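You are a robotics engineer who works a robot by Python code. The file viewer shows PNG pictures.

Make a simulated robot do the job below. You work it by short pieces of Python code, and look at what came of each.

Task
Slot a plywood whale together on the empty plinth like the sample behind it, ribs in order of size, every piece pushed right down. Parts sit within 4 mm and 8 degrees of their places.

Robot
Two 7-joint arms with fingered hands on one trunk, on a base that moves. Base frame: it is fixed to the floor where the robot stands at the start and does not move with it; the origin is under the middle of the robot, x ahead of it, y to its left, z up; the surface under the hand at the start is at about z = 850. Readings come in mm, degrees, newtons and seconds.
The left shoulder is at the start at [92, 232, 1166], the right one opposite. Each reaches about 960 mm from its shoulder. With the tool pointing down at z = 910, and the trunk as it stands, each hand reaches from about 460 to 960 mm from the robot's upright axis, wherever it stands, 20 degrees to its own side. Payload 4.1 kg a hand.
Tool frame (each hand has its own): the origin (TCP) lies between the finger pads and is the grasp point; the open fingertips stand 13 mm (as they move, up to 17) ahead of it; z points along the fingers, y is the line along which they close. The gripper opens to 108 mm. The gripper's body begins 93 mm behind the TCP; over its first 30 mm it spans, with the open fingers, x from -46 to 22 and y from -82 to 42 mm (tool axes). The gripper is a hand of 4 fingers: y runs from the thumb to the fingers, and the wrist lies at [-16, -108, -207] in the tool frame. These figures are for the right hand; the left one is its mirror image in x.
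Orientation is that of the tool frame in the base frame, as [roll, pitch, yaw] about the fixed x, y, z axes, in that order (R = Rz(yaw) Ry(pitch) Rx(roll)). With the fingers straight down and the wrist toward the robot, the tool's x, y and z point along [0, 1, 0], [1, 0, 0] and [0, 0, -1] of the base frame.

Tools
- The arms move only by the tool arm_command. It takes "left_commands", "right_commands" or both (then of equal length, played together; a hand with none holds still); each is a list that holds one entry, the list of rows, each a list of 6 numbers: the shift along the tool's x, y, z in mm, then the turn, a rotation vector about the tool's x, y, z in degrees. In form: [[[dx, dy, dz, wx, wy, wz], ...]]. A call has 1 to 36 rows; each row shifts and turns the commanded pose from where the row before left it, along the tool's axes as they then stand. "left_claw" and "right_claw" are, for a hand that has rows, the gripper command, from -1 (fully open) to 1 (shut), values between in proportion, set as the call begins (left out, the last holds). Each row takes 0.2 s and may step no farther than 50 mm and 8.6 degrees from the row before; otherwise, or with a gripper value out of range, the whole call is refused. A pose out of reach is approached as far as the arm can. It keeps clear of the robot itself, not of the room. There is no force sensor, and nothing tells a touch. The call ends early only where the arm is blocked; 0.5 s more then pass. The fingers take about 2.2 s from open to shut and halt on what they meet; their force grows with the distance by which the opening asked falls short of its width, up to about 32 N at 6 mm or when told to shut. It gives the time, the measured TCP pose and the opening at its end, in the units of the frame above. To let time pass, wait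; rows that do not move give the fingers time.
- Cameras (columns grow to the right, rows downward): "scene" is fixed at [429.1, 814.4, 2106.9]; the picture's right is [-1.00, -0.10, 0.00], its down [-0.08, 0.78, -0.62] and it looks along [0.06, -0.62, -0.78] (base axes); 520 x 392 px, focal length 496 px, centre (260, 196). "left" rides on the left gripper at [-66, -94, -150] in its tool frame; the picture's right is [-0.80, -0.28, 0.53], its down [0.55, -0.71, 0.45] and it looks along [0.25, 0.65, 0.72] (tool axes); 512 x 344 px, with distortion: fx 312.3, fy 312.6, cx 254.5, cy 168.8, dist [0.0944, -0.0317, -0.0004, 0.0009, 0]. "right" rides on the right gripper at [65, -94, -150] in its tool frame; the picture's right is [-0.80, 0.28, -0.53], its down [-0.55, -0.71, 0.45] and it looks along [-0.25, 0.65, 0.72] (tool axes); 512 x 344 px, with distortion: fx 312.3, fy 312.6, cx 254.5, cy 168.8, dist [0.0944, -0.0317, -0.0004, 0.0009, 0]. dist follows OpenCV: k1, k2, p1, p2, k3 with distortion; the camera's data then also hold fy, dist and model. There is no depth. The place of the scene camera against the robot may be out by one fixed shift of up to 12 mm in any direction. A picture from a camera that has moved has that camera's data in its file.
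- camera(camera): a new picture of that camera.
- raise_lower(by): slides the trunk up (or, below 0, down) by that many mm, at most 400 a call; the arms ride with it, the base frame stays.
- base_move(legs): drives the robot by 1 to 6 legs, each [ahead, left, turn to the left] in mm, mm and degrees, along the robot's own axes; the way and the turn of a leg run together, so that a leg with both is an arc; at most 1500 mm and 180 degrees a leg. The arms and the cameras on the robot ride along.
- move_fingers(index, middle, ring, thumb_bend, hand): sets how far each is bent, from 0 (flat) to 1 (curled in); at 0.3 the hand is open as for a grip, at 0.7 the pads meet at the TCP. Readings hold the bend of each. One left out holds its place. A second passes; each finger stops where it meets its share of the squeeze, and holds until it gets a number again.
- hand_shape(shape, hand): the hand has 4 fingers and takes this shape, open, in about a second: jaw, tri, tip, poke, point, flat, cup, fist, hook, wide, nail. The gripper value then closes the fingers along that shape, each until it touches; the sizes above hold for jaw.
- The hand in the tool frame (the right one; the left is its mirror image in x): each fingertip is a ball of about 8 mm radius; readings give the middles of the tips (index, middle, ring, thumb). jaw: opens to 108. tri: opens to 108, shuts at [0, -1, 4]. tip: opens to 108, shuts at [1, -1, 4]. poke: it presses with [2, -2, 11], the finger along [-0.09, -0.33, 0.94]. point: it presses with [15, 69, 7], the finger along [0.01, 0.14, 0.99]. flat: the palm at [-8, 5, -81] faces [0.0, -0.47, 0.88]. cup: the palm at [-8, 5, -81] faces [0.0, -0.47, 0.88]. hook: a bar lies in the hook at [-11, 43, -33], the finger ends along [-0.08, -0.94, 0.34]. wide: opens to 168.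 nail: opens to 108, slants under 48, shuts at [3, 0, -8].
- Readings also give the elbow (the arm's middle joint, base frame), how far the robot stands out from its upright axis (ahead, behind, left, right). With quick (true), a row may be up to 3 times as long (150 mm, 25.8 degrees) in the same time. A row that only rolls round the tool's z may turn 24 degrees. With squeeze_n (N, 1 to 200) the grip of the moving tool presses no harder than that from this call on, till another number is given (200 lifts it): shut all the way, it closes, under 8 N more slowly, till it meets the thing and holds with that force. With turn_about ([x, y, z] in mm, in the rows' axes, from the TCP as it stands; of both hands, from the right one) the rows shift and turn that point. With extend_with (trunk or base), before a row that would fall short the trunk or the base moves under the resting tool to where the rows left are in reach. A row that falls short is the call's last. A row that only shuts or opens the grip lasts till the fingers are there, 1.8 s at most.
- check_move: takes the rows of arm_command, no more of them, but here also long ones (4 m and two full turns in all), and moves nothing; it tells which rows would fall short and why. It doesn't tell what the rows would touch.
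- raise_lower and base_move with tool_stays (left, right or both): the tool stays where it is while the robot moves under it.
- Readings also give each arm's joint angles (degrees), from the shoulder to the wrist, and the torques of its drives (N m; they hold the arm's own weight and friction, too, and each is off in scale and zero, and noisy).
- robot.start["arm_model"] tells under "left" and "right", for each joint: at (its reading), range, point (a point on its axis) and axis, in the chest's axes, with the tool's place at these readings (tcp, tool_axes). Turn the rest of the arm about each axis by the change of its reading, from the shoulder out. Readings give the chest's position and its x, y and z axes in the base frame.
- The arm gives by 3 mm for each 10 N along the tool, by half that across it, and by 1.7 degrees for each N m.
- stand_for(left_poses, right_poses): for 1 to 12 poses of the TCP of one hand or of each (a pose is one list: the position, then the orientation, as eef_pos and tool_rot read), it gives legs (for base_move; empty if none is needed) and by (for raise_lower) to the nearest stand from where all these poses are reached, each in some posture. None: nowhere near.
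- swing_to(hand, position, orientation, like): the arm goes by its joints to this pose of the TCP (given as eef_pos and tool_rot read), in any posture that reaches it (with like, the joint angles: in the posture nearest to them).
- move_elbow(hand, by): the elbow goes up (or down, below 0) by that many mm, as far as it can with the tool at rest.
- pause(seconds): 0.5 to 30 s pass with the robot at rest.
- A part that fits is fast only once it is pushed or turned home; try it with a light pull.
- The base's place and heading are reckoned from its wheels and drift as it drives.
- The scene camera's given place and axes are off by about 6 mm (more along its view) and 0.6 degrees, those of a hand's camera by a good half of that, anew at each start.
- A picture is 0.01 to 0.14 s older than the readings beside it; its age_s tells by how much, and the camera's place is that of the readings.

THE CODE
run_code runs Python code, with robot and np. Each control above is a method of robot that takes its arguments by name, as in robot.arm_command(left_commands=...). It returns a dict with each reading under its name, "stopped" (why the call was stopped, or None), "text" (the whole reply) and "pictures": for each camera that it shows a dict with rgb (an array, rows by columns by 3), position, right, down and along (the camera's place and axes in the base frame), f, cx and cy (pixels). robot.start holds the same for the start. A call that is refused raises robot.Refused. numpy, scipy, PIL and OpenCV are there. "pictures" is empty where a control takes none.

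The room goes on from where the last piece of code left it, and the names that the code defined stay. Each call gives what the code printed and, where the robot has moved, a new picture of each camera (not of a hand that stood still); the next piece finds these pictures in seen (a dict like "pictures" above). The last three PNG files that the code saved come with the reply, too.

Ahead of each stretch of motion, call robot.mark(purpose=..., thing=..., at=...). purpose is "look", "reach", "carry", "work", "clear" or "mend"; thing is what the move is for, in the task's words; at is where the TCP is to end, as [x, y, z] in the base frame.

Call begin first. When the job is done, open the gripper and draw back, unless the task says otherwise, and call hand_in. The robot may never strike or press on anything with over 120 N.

Request:
begin()

```text
The code runs in /workdir/runs/start0.
time: 0.0
left_eef_pos: [607.3, 127.1, 1238.3]
left_tool_rot: [-179.9, 0.0, 90.0]
left_grip_width: 107.3
left_shape: jaw
left_bend: [0.3, 0.3, 0.3, 0.3]
left_fingertips: [[-10.0, 61.5, 3.4], [9.3, 62.6, 3.5], [28.5, 62.3, 0.2], [7.8, -60.7, 1.6]]
left_joint angles: [95.8, 56.5, -48.9, 114.7, 79.9, -104.1, 75.3]
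left_joint torques: [21.2, 6.54, 7.81, -2.29, -1.5, 0.48, -0.23]
left_elbow: [398.6, 429.0, 1281.0]
right_eef_pos: [609.5, -303.3, 1149.7]
right_tool_rot: [-179.9, -0.1, 89.9]
right_grip_width: 107.9
right_shape: jaw
right_bend: [0.3, 0.3, 0.3, 0.3]
right_fingertips: [[8.9, 60.9, 4.1], [-10.3, 62.5, 3.2], [-28.1, 61.9, 0.3], [-7.0, -61.9, 2.1]]
right_joint angles: [71.0, 74.2, -31.9, 99.6, -104.0, 93.1, -142.7]
right_joint torques: [14.31, 8.94, 11.94, -1.4, 0.14, -0.91, 0.03]
right_elbow: [310.0, -547.4, 1207.0]
trunk travel left (down, up): [-650.0, 290.0]
robot x, y, heading: [-2.2, 2.1, 0.1]
stands out: [691.0, 289.0, 505.0, 628.0]
chest position: [4.3, -1.1, 1142.1]
chest axes: [[1.0, 0.0, -0.0042], [0.0, 1.0, 0.0008], [0.0042, -0.0008, 1.0]]
at 0 s; pictures: scene, right, left
```

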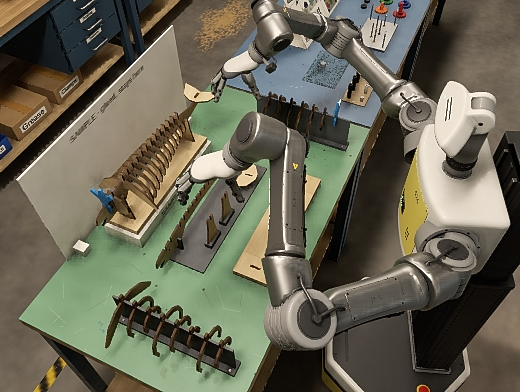

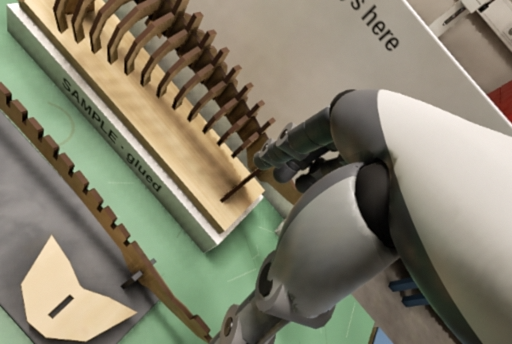

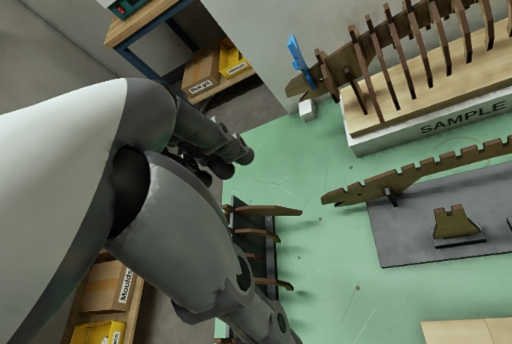

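```python
import cv2, numpy as np
from PIL import Image
print(robot.start.keys())
for k,p in robot.start['pictures'].items():
    print(k,{a:(b if a!='rgb' else b.shape) for a,b in p.items()})
def up(p,name,s=3,box=None):
    im=p['rgb'] if isinstance(p,dict) else p
    if box: im=im[box[1]:box[3],box[0]:box[2]]
    Image.fromarray(im).resize((int(im.shape[1]*s),int(im.shape[0]*s)),Image.LANCZOS).save(name)
for k,p in robot.start['pictures'].items(): up(p,k+'.png')
print(robot.start['arm_model'])
```

```text
dict_keys(['stopped', 'text', 'time', 'left_eef_pos', 'left_tool_rot', 'left_grip_width', 'left_shape', 'left_bend', 'left_fingertips', 'left_joint angles', 'left_joint torques', 'left_elbow', 'right_eef_pos', 'right_tool_rot', 'right_grip_width', 'right_shape', 'right_bend', 'right_fingertips', 'right_joint angles', 'right_joint torques', 'right_elbow', 'trunk travel left (down, up)', 'robot x, y, heading', 'stands out', 'chest position', 'chest axes', 'pictures', 'arm_model'])
scene {'position': array([ 429.1,  814.4, 2106.9]), 'right': array([-0.9953, -0.097 ,  0.    ]), 'down': array([-0.0759,  0.7785, -0.623 ]), 'along': array([ 0.0604, -0.6201, -0.7822]), 'f': 496.3, 'cx': 260.0, 'cy': 196.0, 'age_s': 0.043, 'rgb': (392, 520, 3)}
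right {'position': array([ 516.2, -239.1, 1298.4]), 'right': array([ 0.2832, -0.7983,  0.5315]), 'down': array([-0.7059, -0.5487, -0.448 ]), 'along': array([ 0.6492, -0.2484, -0.7189]), 'f': 312.3, 'cx': 254.5, 'cy': 168.8, 'fy': 312.6, 'dist': array([ 0.0944, -0.0317, -0.0004,  0.0009,  0.    ]), 'model': 'radial', 'age_s': 0.031, 'rgb': (344, 512, 3)}
left {'position': array([ 514.4,   63.1, 1388.8]), 'right': array([-0.2837, -0.7974, -0.5326]), 'down': array([-0.707 ,  0.5492, -0.4455]), 'along': array([ 0.6477,  0.2502, -0.7196]), 'f': 312.3, 'cx': 254.5, 'cy': 168.8, 'fy': 312.6, 'dist': array([ 0.0944, -0.0317, -0.0004,  0.0009,  0.    ]), 'model': 'radial', 'age_s': 0.036, 'rgb': (344, 512, 3)}
{'left': {'at': [95.8, 56.46, -48.94, 114.72, 79.88, -104.11, 75.34], 'range': [[-66.0, 170.0], [-23.0, 147.0], [-147.0, 147.0], [2.0, 144.0], [-164.0, 164.0], [-115.0, 115.0], [-172.0, 172.0]], 'point': [[65.2, 166.5, 0.5], [86.7, 233.1, 23.4], [175.1, 299.9, 53.8], [394.0, 431.7, 140.5], [426.4, 339.2, 191.0], [487.1, 145.3, 306.4], [520.5, 145.2, 262.7]], 'axis': [[0.0012, -0.9556, -0.2948], [-0.1051, -0.2933, 0.9502], [-0.7691, -0.5818, -0.2646], [0.4934, -0.2772, -0.8244], [-0.0474, 0.9379, -0.3437], [-0.7683, -0.2541, -0.5875], [-0.6076, 0.0006, 0.7943]], 'slides': [False, False, False, False, False, False, False], 'tcp': [596.9, 128.9, 100.3], 'tool_axes': [[-0.0005, 1.0, -0.0011], [1.0, 0.0005, 0.0072], [0.0072, -0.0011, -1.0]]}, 'right': {'at': [71.03, 74.19, -31.89, 99.58, -104.05, 93.14, -142.73], 'range': [[-66.0, 170.0], [-23.0, 147.0], [-147.0, 147.0], [2.0, 144.0], [-164.0, 164.0], [-115.0, 115.0], [-172.0, 172.0]], 'point': [[65.2, -164.8, 0.7], [85.7, -234.0, 14.9], [144.8, -332.0, 24.2], [304.6, -546.0, 63.3], [387.4, -506.1, 124.3], [490.1, -318.4, 218.3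], [523.5, -318.4, 174.6]], 'axis': [[-0.0012, -0.9551, 0.2963], [-0.3214, -0.2802, -0.9046], [0.5146, -0.8535, 0.0815], [-0.5052, -0.225, 0.8332], [0.5975, 0.6054, 0.5258], [-0.4815, 0.7952, -0.3685], [0.6076, -0.0002, -0.7943]], 'slides': [False, False, False, False, False, False, False], 'tcp': [599.8, -302.3, 12.1], 'tool_axes': [[-0.0005, 1.0, -0.0007], [1.0, 0.0005, 0.0072], [0.0072, -0.0007, -1.0]]}}
at 0 s; pictures: scene.png, right.png, left.png
```

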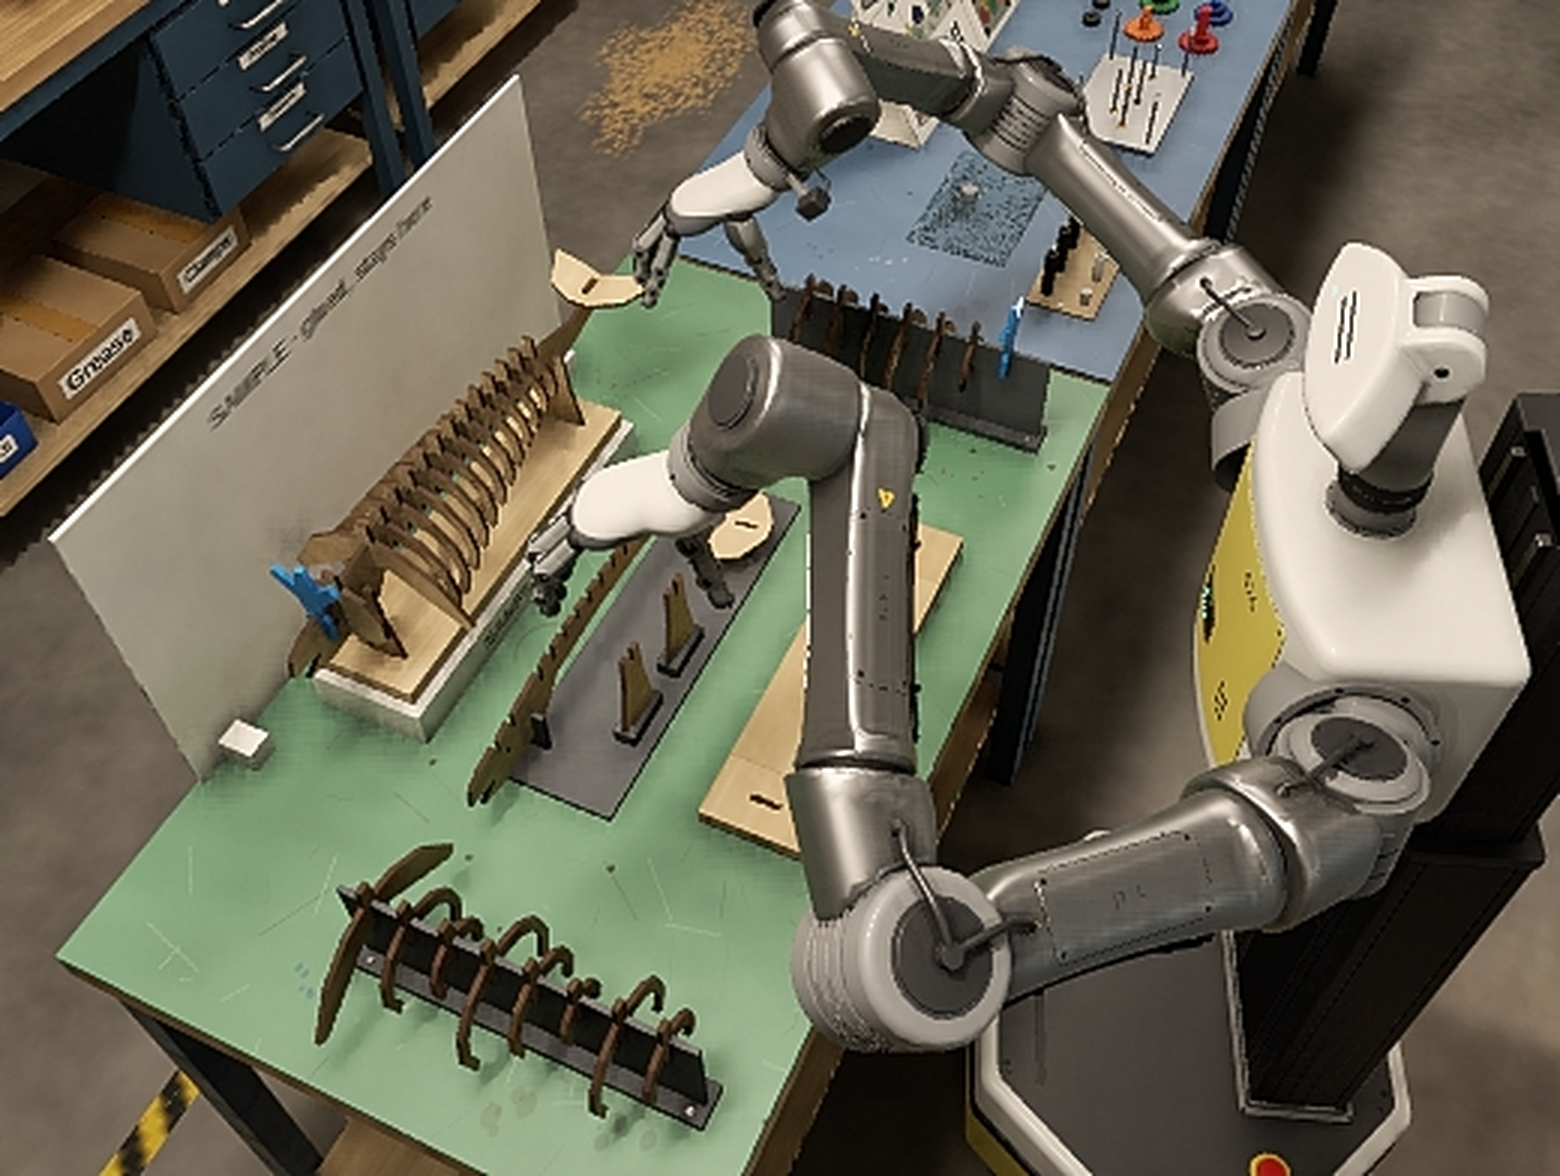

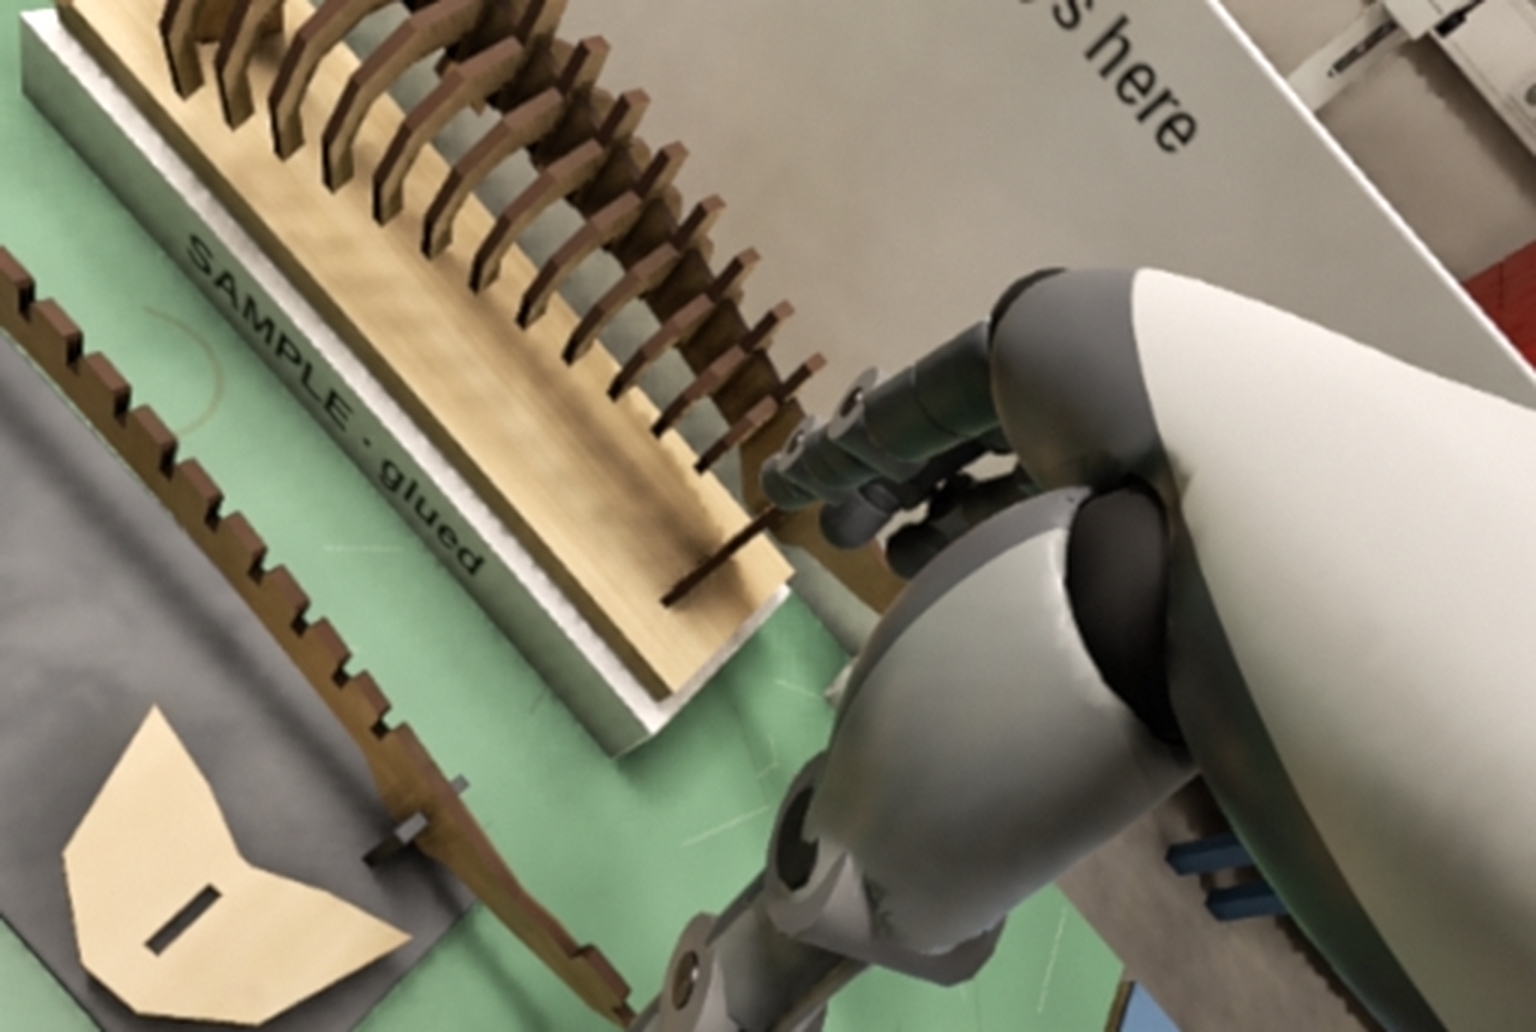

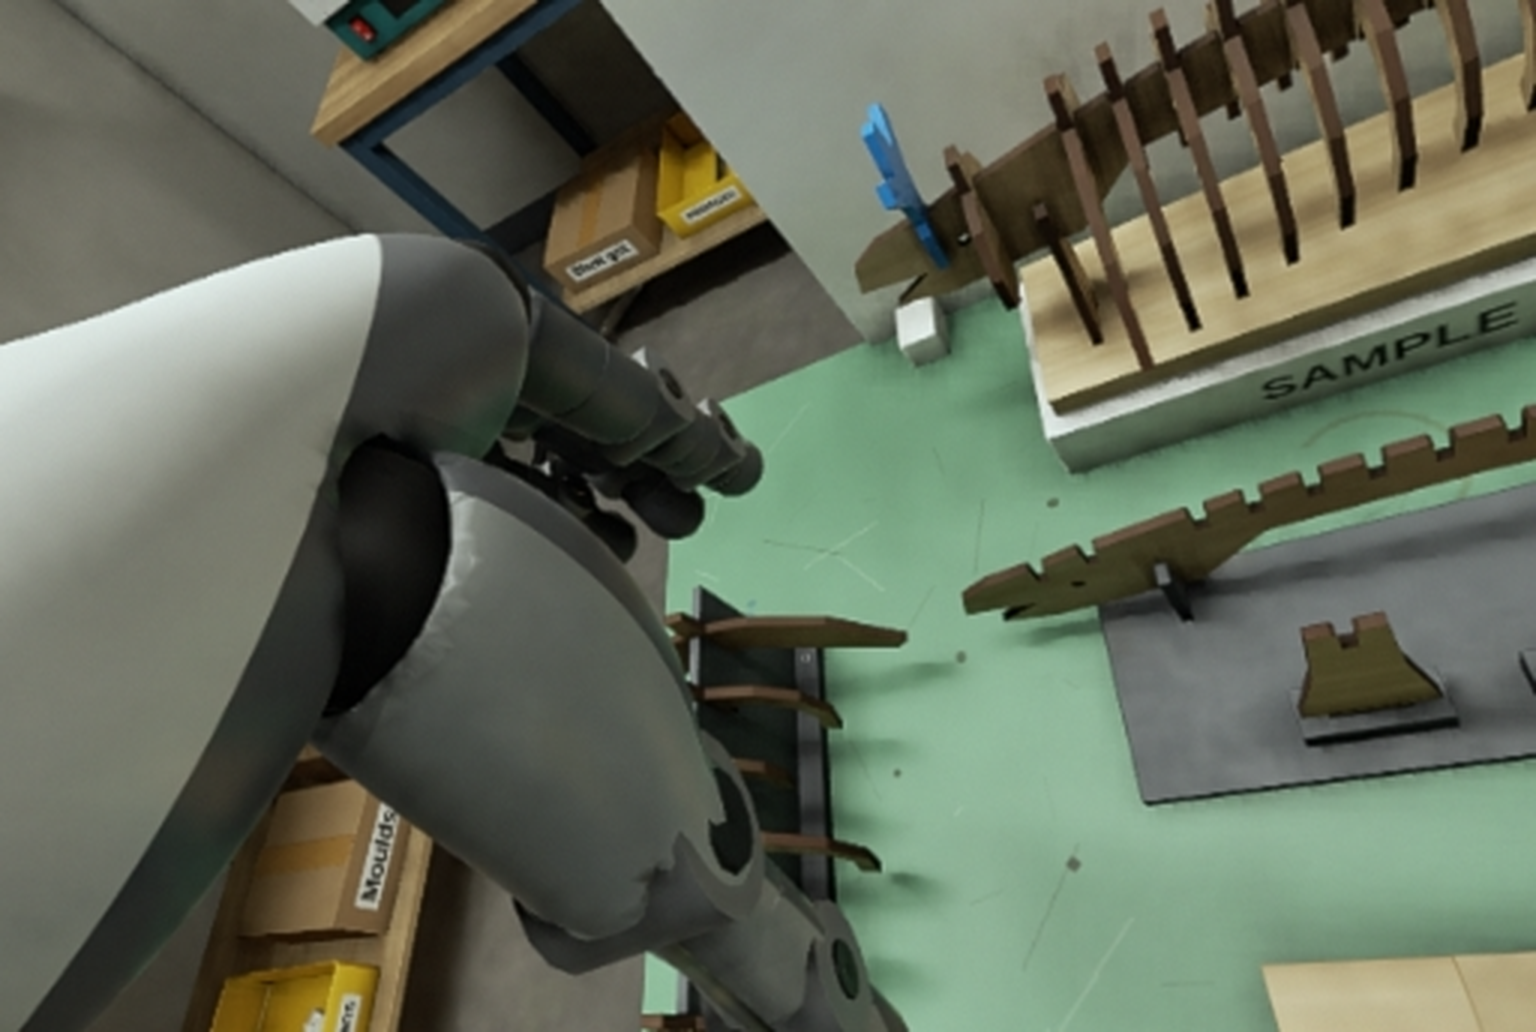

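```python
from scipy.spatial.transform import Rotation as Rot
np.set_printoptions(precision=1,suppress=True,linewidth=160)
S0=robot.start['pictures']
def K(p): return np.array([[p['f'],0,p['cx']],[0,p.get('fy',p['f']),p['cy']],[0,0,1.]])
def Rc(p): return np.array([p['right'],p['down'],p['along']])
def ray(p,uv):
    uv=np.array(uv,float).reshape(1,1,2)
    xy=cv2.undistortPoints(uv,K(p),np.array(p.get('dist',np.zeros(5)),float))[0,0]
    d=Rc(p).T@np.array([xy[0],xy[1],1]); return np.array(p['position'],float),d/np.linalg.norm(d)
def onz(p,uv,z):
    o,d=ray(p,uv); return o+d*(z-o[2])/d[2]
def onplane(p,uv,p0,n):
    o,d=ray(p,uv); n=np.array(n,float); return o+d*((np.array(p0)-o)@n)/(d@n)
def proj(p,X):
    X=np.atleast_2d(np.array(X,float)); c=(X-p['position'])@Rc(p).T
    uv,_=cv2.projectPoints(c,np.zeros(3),np.zeros(3),K(p),np.array(p.get('dist',np.zeros(5)),float))
    return uv[:,0]
def tri(*obs):
    A=np.zeros((3,3));b=np.zeros(3);L=[]
    for p,uv in obs:
        o,d=ray(p,uv);M=np.eye(3)-np.outer(d,d);A+=M;b+=M@o;L.append((o,M))
    X=np.linalg.solve(A,b); return X,np.array([np.linalg.norm(M@(X-o)) for o,M in L])
def P3(u,v,s=3): return ((u+.5)/s-.5,(v+.5)/s-.5)
sc,l,r=S0['scene'],S0['left'],S0['right']
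for n,uv in dict(tabFL=(58,958),tabNR=(1108,383),plNL_far=(700,812),plNR=(962,540),slot=(765,800),matL1=(610,820),matL2=(510,782),matR=(798,503),sampL=(425,742),
   lrack1=(708,1130),lrack2=(722,1085),rrack=(1035,452),rrack2=(1047,428),cube=(258,768)).items():
    print(n,onz(sc,P3(*uv),850))
for n,uv in dict(mat1=(1145,803),mat2=(1098,606),samp=(1072,473),pl=(1264,967),cube=(920,367),stand=(1307,745),stand2=(1459,724)).items():
    print('L',n,onz(l,P3(*uv),850))
for n,uv in dict(samp=(617,757),samp2=(22,92),mat=(475,905)).items():
    print('R',n,onz(r,P3(*uv),850))
print(tri((sc,P3(610,820)),(l,P3(1145,803))))
print(tri((sc,P3(425,742)),(l,P3(1072,473))))
print('nose',tri((sc,P3(472,803)),(l,P3(966,612))))
print('flipper tip',tri((sc,P3(450,848)),(l,P3(906,637))))
print('sample nose',tri((sc,P3(290,672)),(l,P3(860,290))))
print('spout top',tri((sc,P3(275,568)),(l,P3(876,105))))
up(sc,'a.png',6,(70,70,260,260)); up(sc,'b.png',7,(230,70,400,180)); up(sc,'c.png',7,(90,260,260,392))
```

```text
tabFL [1133.5  304.4  850. ]
tabNR [ 162.4 -538.4  850. ]
plNL_far [577.2  99.1 850. ]
plNR [ 333.2 -270.6  850. ]
slot [516.2  79.8 850. ]
matL1 [662.1 116.2 850. ]
matL2 [766.6  83.9 850. ]
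matR [ 519.1 -307.7  850. ]
sampL [860.7  46.6 850. ]
lrack1 [530.8 400.1 850. ]
lrack2 [523.8 361.1 850. ]
rrack [ 251.5 -413.7  850. ]
rrack2 [ 237.1 -454.4  850. ]
cube [1017.    92.3  850. ]
L mat1 [674.3 115.  850. ]
L mat2 [782.7  78.4 850. ]
L samp [871.7  45.5 850. ]
L pl [589.9 108.1 850. ]
L cube [1027.7   89.8  850. ]
L stand [664.8  33.4 850. ]
L stand2 [644.9 -24.3 850. ]
R samp [ 720.1 -370.   850. ]
R samp2 [869.   42.4 850. ]
R mat [ 630.  -337.8  850. ]
(array([667.6, 115.6, 852.2]), array([5.9, 5.9]))
(array([862.4,  47.6, 856.8]), array([4.4, 4.4]))
nose (array([785.7, 140.8, 908.8]), array([4.8, 4.8]))
flipper tip (array([799.1, 182. , 896.3]), array([5.2, 5.2]))
sample nose (array([ 942.3,   87.7, 1019.6]), array([1.8, 1.8]))
spout top (array([ 953.3,   29.9, 1099. ]), array([4.4, 4.4]))
at 0 s; pictures: a.png, b.png, c.png
```

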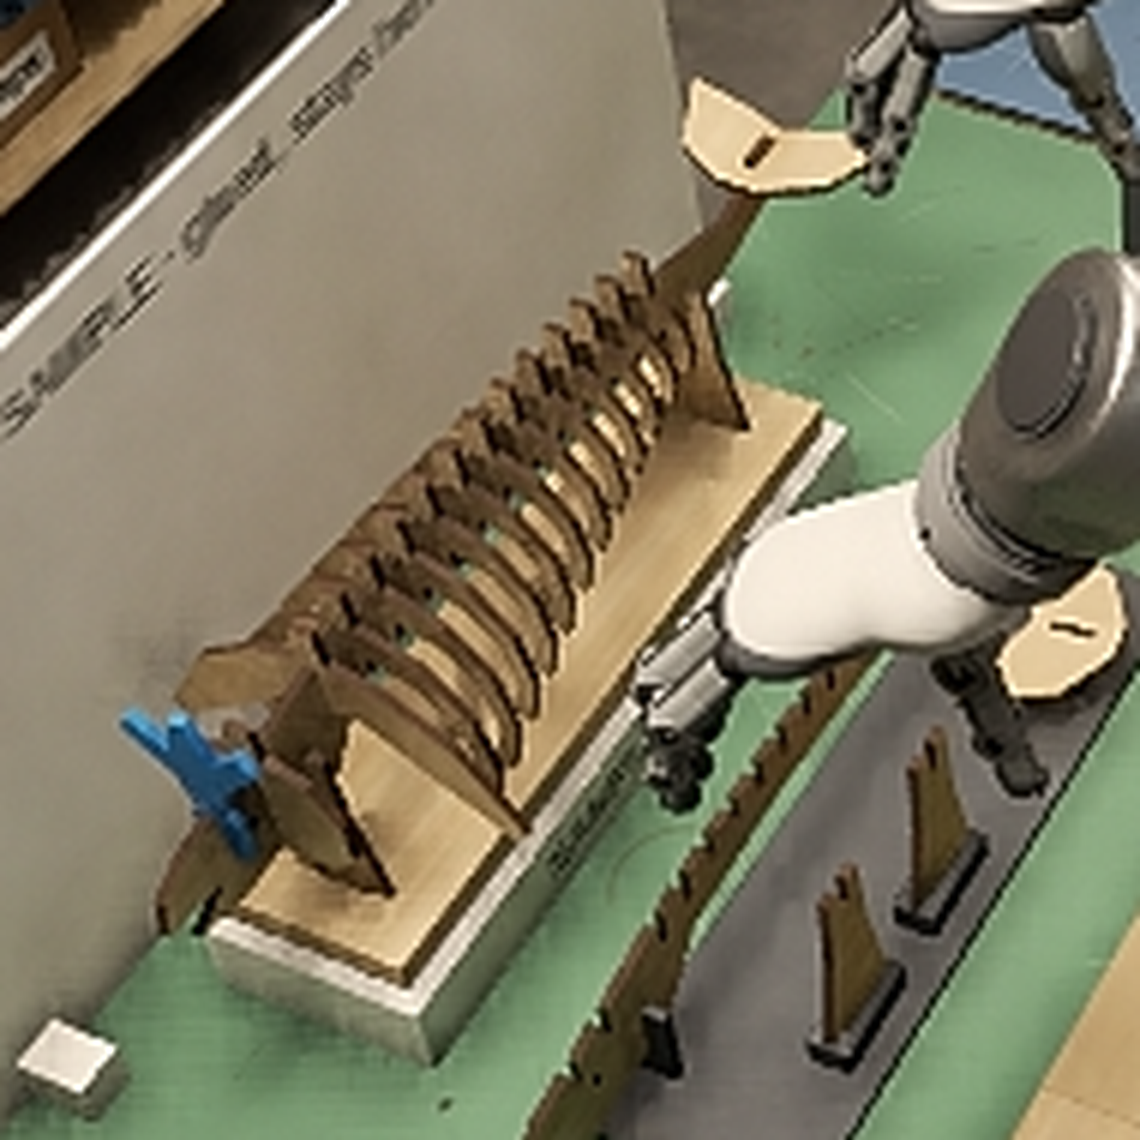

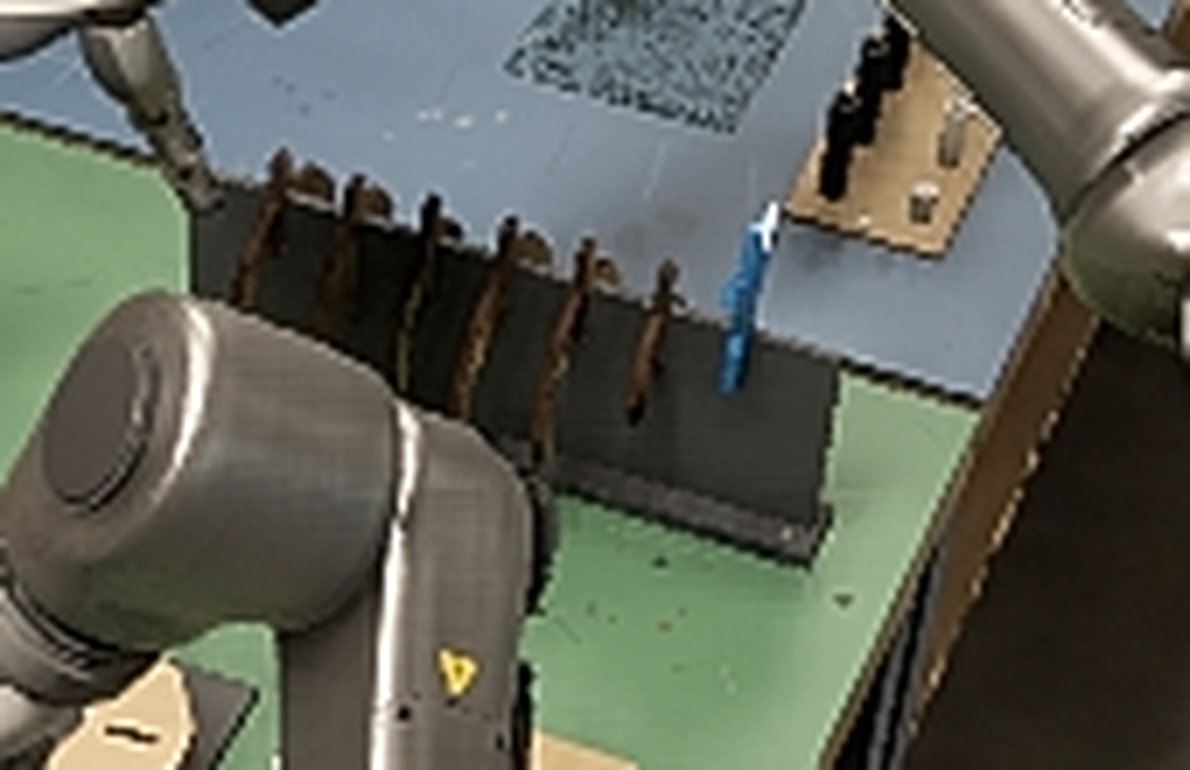

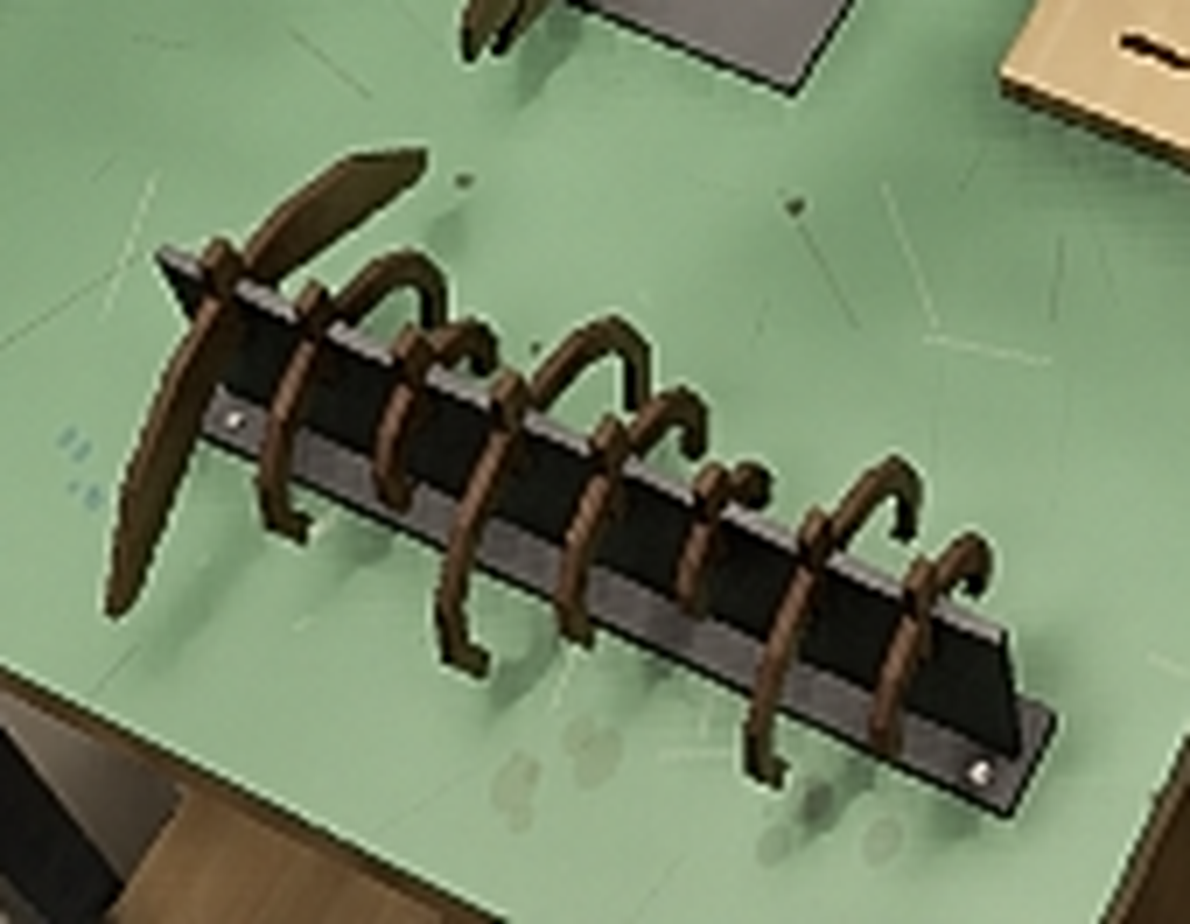

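```python
import inspect,time
print([m for m in dir(robot) if not m.startswith('_')])
a=robot.camera(camera='right'); print(a['text'])
ims=[robot.camera(camera='right')['pictures']['right']['rgb'].astype(float) for i in range(3)]
print(np.std(ims,axis=0).mean())
TH=np.radians(-20)
RT=Rot.from_euler('z',TH).as_matrix()
def T(X): return np.array(X)@RT
def B(U): return np.array(U)@RT.T
def gam(im,g=0.6): return (255*(np.clip(im,0,255)/255.)**g).astype(np.uint8)
up(gam(r['rgb'],.75),'a.png',6,(30,0,290,220)); up(gam(l['rgb'],.75),'b.png',6,(270,0,512,150)); up(gam(l['rgb'],.75),'c.png',6,(300,120,512,280))
```

```text
['Refused', 'start']
taken
2.937408837034738
at 0 s; pictures: a.png, b.png, c.png
```

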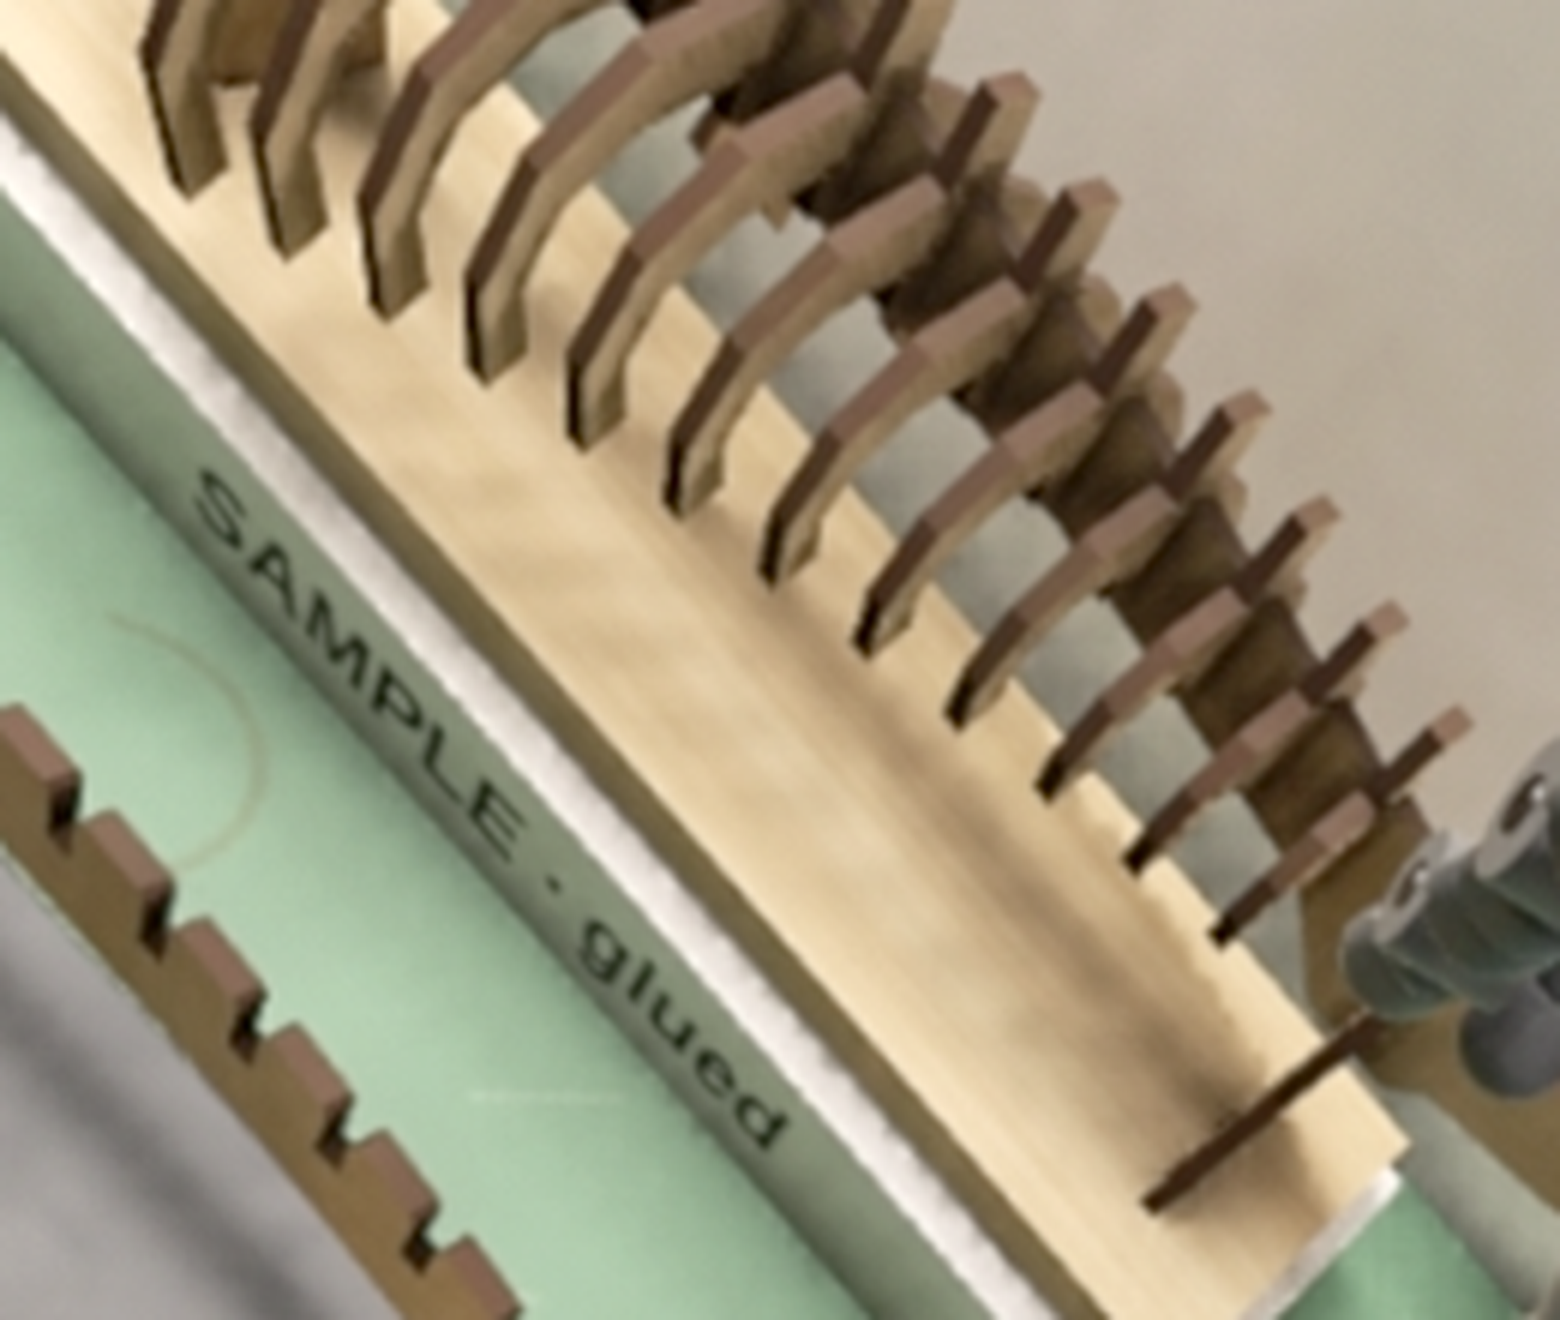

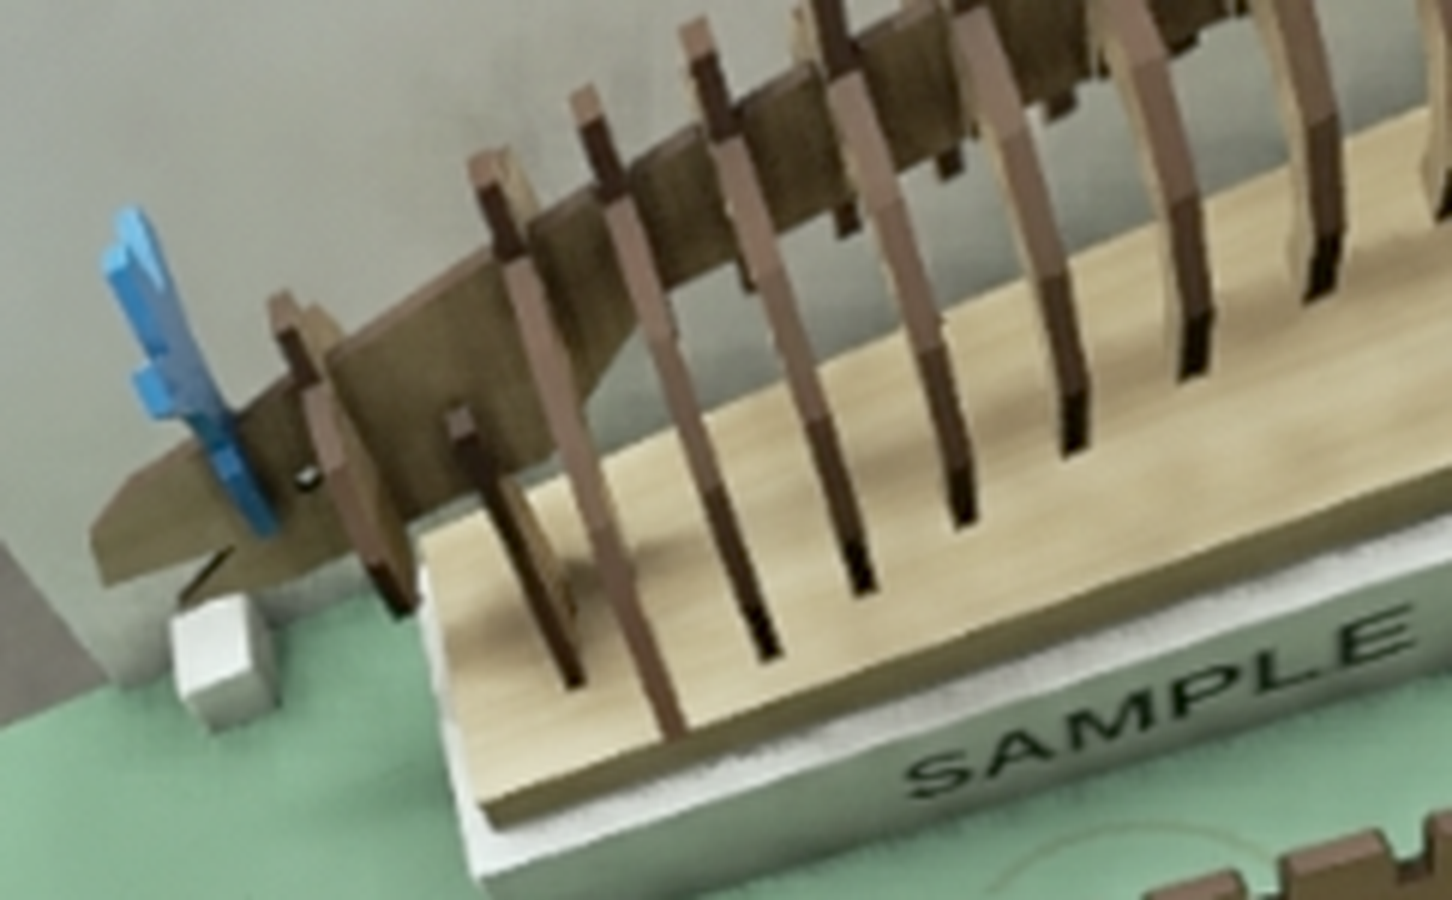

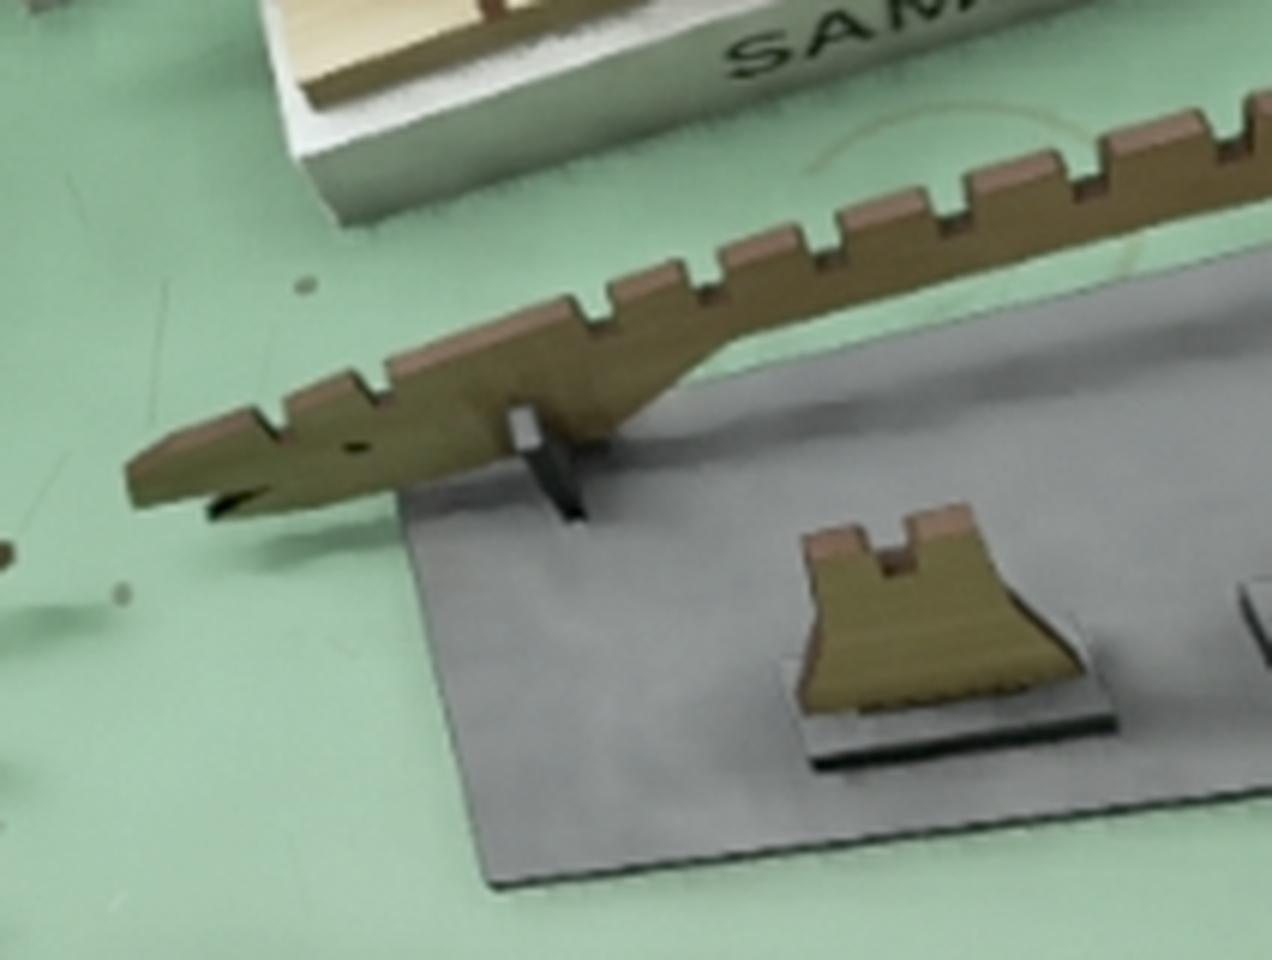

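```python
from PIL import ImageDraw
def shot(cam,n=4):
    ps=[robot.camera(camera=cam)['pictures'][cam] for i in range(n)]
    p=dict(ps[-1]); p['rgb']=np.mean([q['rgb'].astype(np.float32) for q in ps],axis=0); return p
def projf(p,X):
    c=(X-p['position'])@Rc(p).T
    z=np.where(c[...,2]>1,c[...,2],np.nan)
    x=c[...,0]/z;y=c[...,1]/z
    if 'dist' in p:
        k1,k2,p1,p2,k3=p['dist'];r2=x*x+y*y;f=1+k1*r2+k2*r2*r2
        f=np.where(r2>2,np.nan,f)
        x,y=x*f+2*p1*x*y+p2*(r2+2*x*x),y*f+p1*(r2+2*y*y)+2*p2*x*y
    return np.stack([p['f']*x+p['cx'],p.get('fy',p['f'])*y+p['cy']],-1)
def rect(p,axis,val,ra,rb,s=4,g=0.7,grid=10,name=None,raw=False):
    # plane in table frame. axis 'u': cols=-v, rows=-z ; 'v': cols=u, rows=-z ; 'z': cols=-v, rows=-u
    na=int(abs(ra[1]-ra[0])*s);nb=int(abs(rb[1]-rb[0])*s)
    a=np.linspace(ra[0],ra[1],na,endpoint=False);b=np.linspace(rb[0],rb[1],nb,endpoint=False)
    A,Bb=np.meshgrid(a,b);V=np.full_like(A,val)
    U={'u':np.stack([V,A,Bb],-1),'v':np.stack([A,V,Bb],-1),'z':np.stack([Bb,A,V],-1)}[axis]
    uv=np.nan_to_num(projf(p,U@RT.T),nan=-99).astype(np.float32)
    im=cv2.remap(p['rgb'].astype(np.float32),uv[...,0],uv[...,1],cv2.INTER_CUBIC)
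    if raw: return im
    I=Image.fromarray(gam(im,g));d=ImageDraw.Draw(I,'RGBA')
    if grid:
        for t in np.arange(np.ceil(min(ra)/grid)*grid,max(ra),grid):
            x=abs(t-ra[0])*s; d.line([(x,0),(x,nb)],fill=(255,255,255,45)); 
            if s*grid>=28 or t%(2*grid)==0: d.text((x+1,0),str(int(t)),fill=(255,0,0))
        for t in np.arange(np.ceil(min(rb)/grid)*grid,max(rb),grid):
            y=abs(t-rb[0])*s; d.line([(0,y),(na,y)],fill=(255,255,255,45)); d.text((0,y),str(int(t)),fill=(255,0,0))
    if name: I.save(name)
    return I
def stack(ims,name,ax=0):
    if ax==0:
        W=max(i.width for i in ims);O=Image.new('RGB',(W,sum(i.height+4 for i in ims)));y=0
        for i in ims: O.paste(i,(0,y));y+=i.height+4
    else:
        H=max(i.height for i in ims);O=Image.new('RGB',(sum(i.width+4 for i in ims),H));x=0
        for i in ims: O.paste(i,(x,0));x+=i.width+4
    O.save(name)
l0,r0,sc0=shot('left',8),shot('right',8),shot('scene',8)
for k in (l0,r0): print(k['position'],k['along'])
stack([rect(p,'z',850,(700,-450),(1020,320),s=1.3,grid=50) for p in (sc0,)],'a.png')
stack([rect(p,'u',693,(430,-220),(1000,840),s=2.4) for p in (l0,r0,sc0)],'b.png')
stack([rect(p,'u',858,(430,-220),(1130,880),s=2.4) for p in (l0,r0)],'c.png')
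```

```text
[ 514.4   63.1 1388.8] [ 0.6  0.3 -0.7]
[ 516.2 -239.1 1298.4] [ 0.6 -0.2 -0.7]
at 0 s; pictures: a.png, b.png, c.png
```

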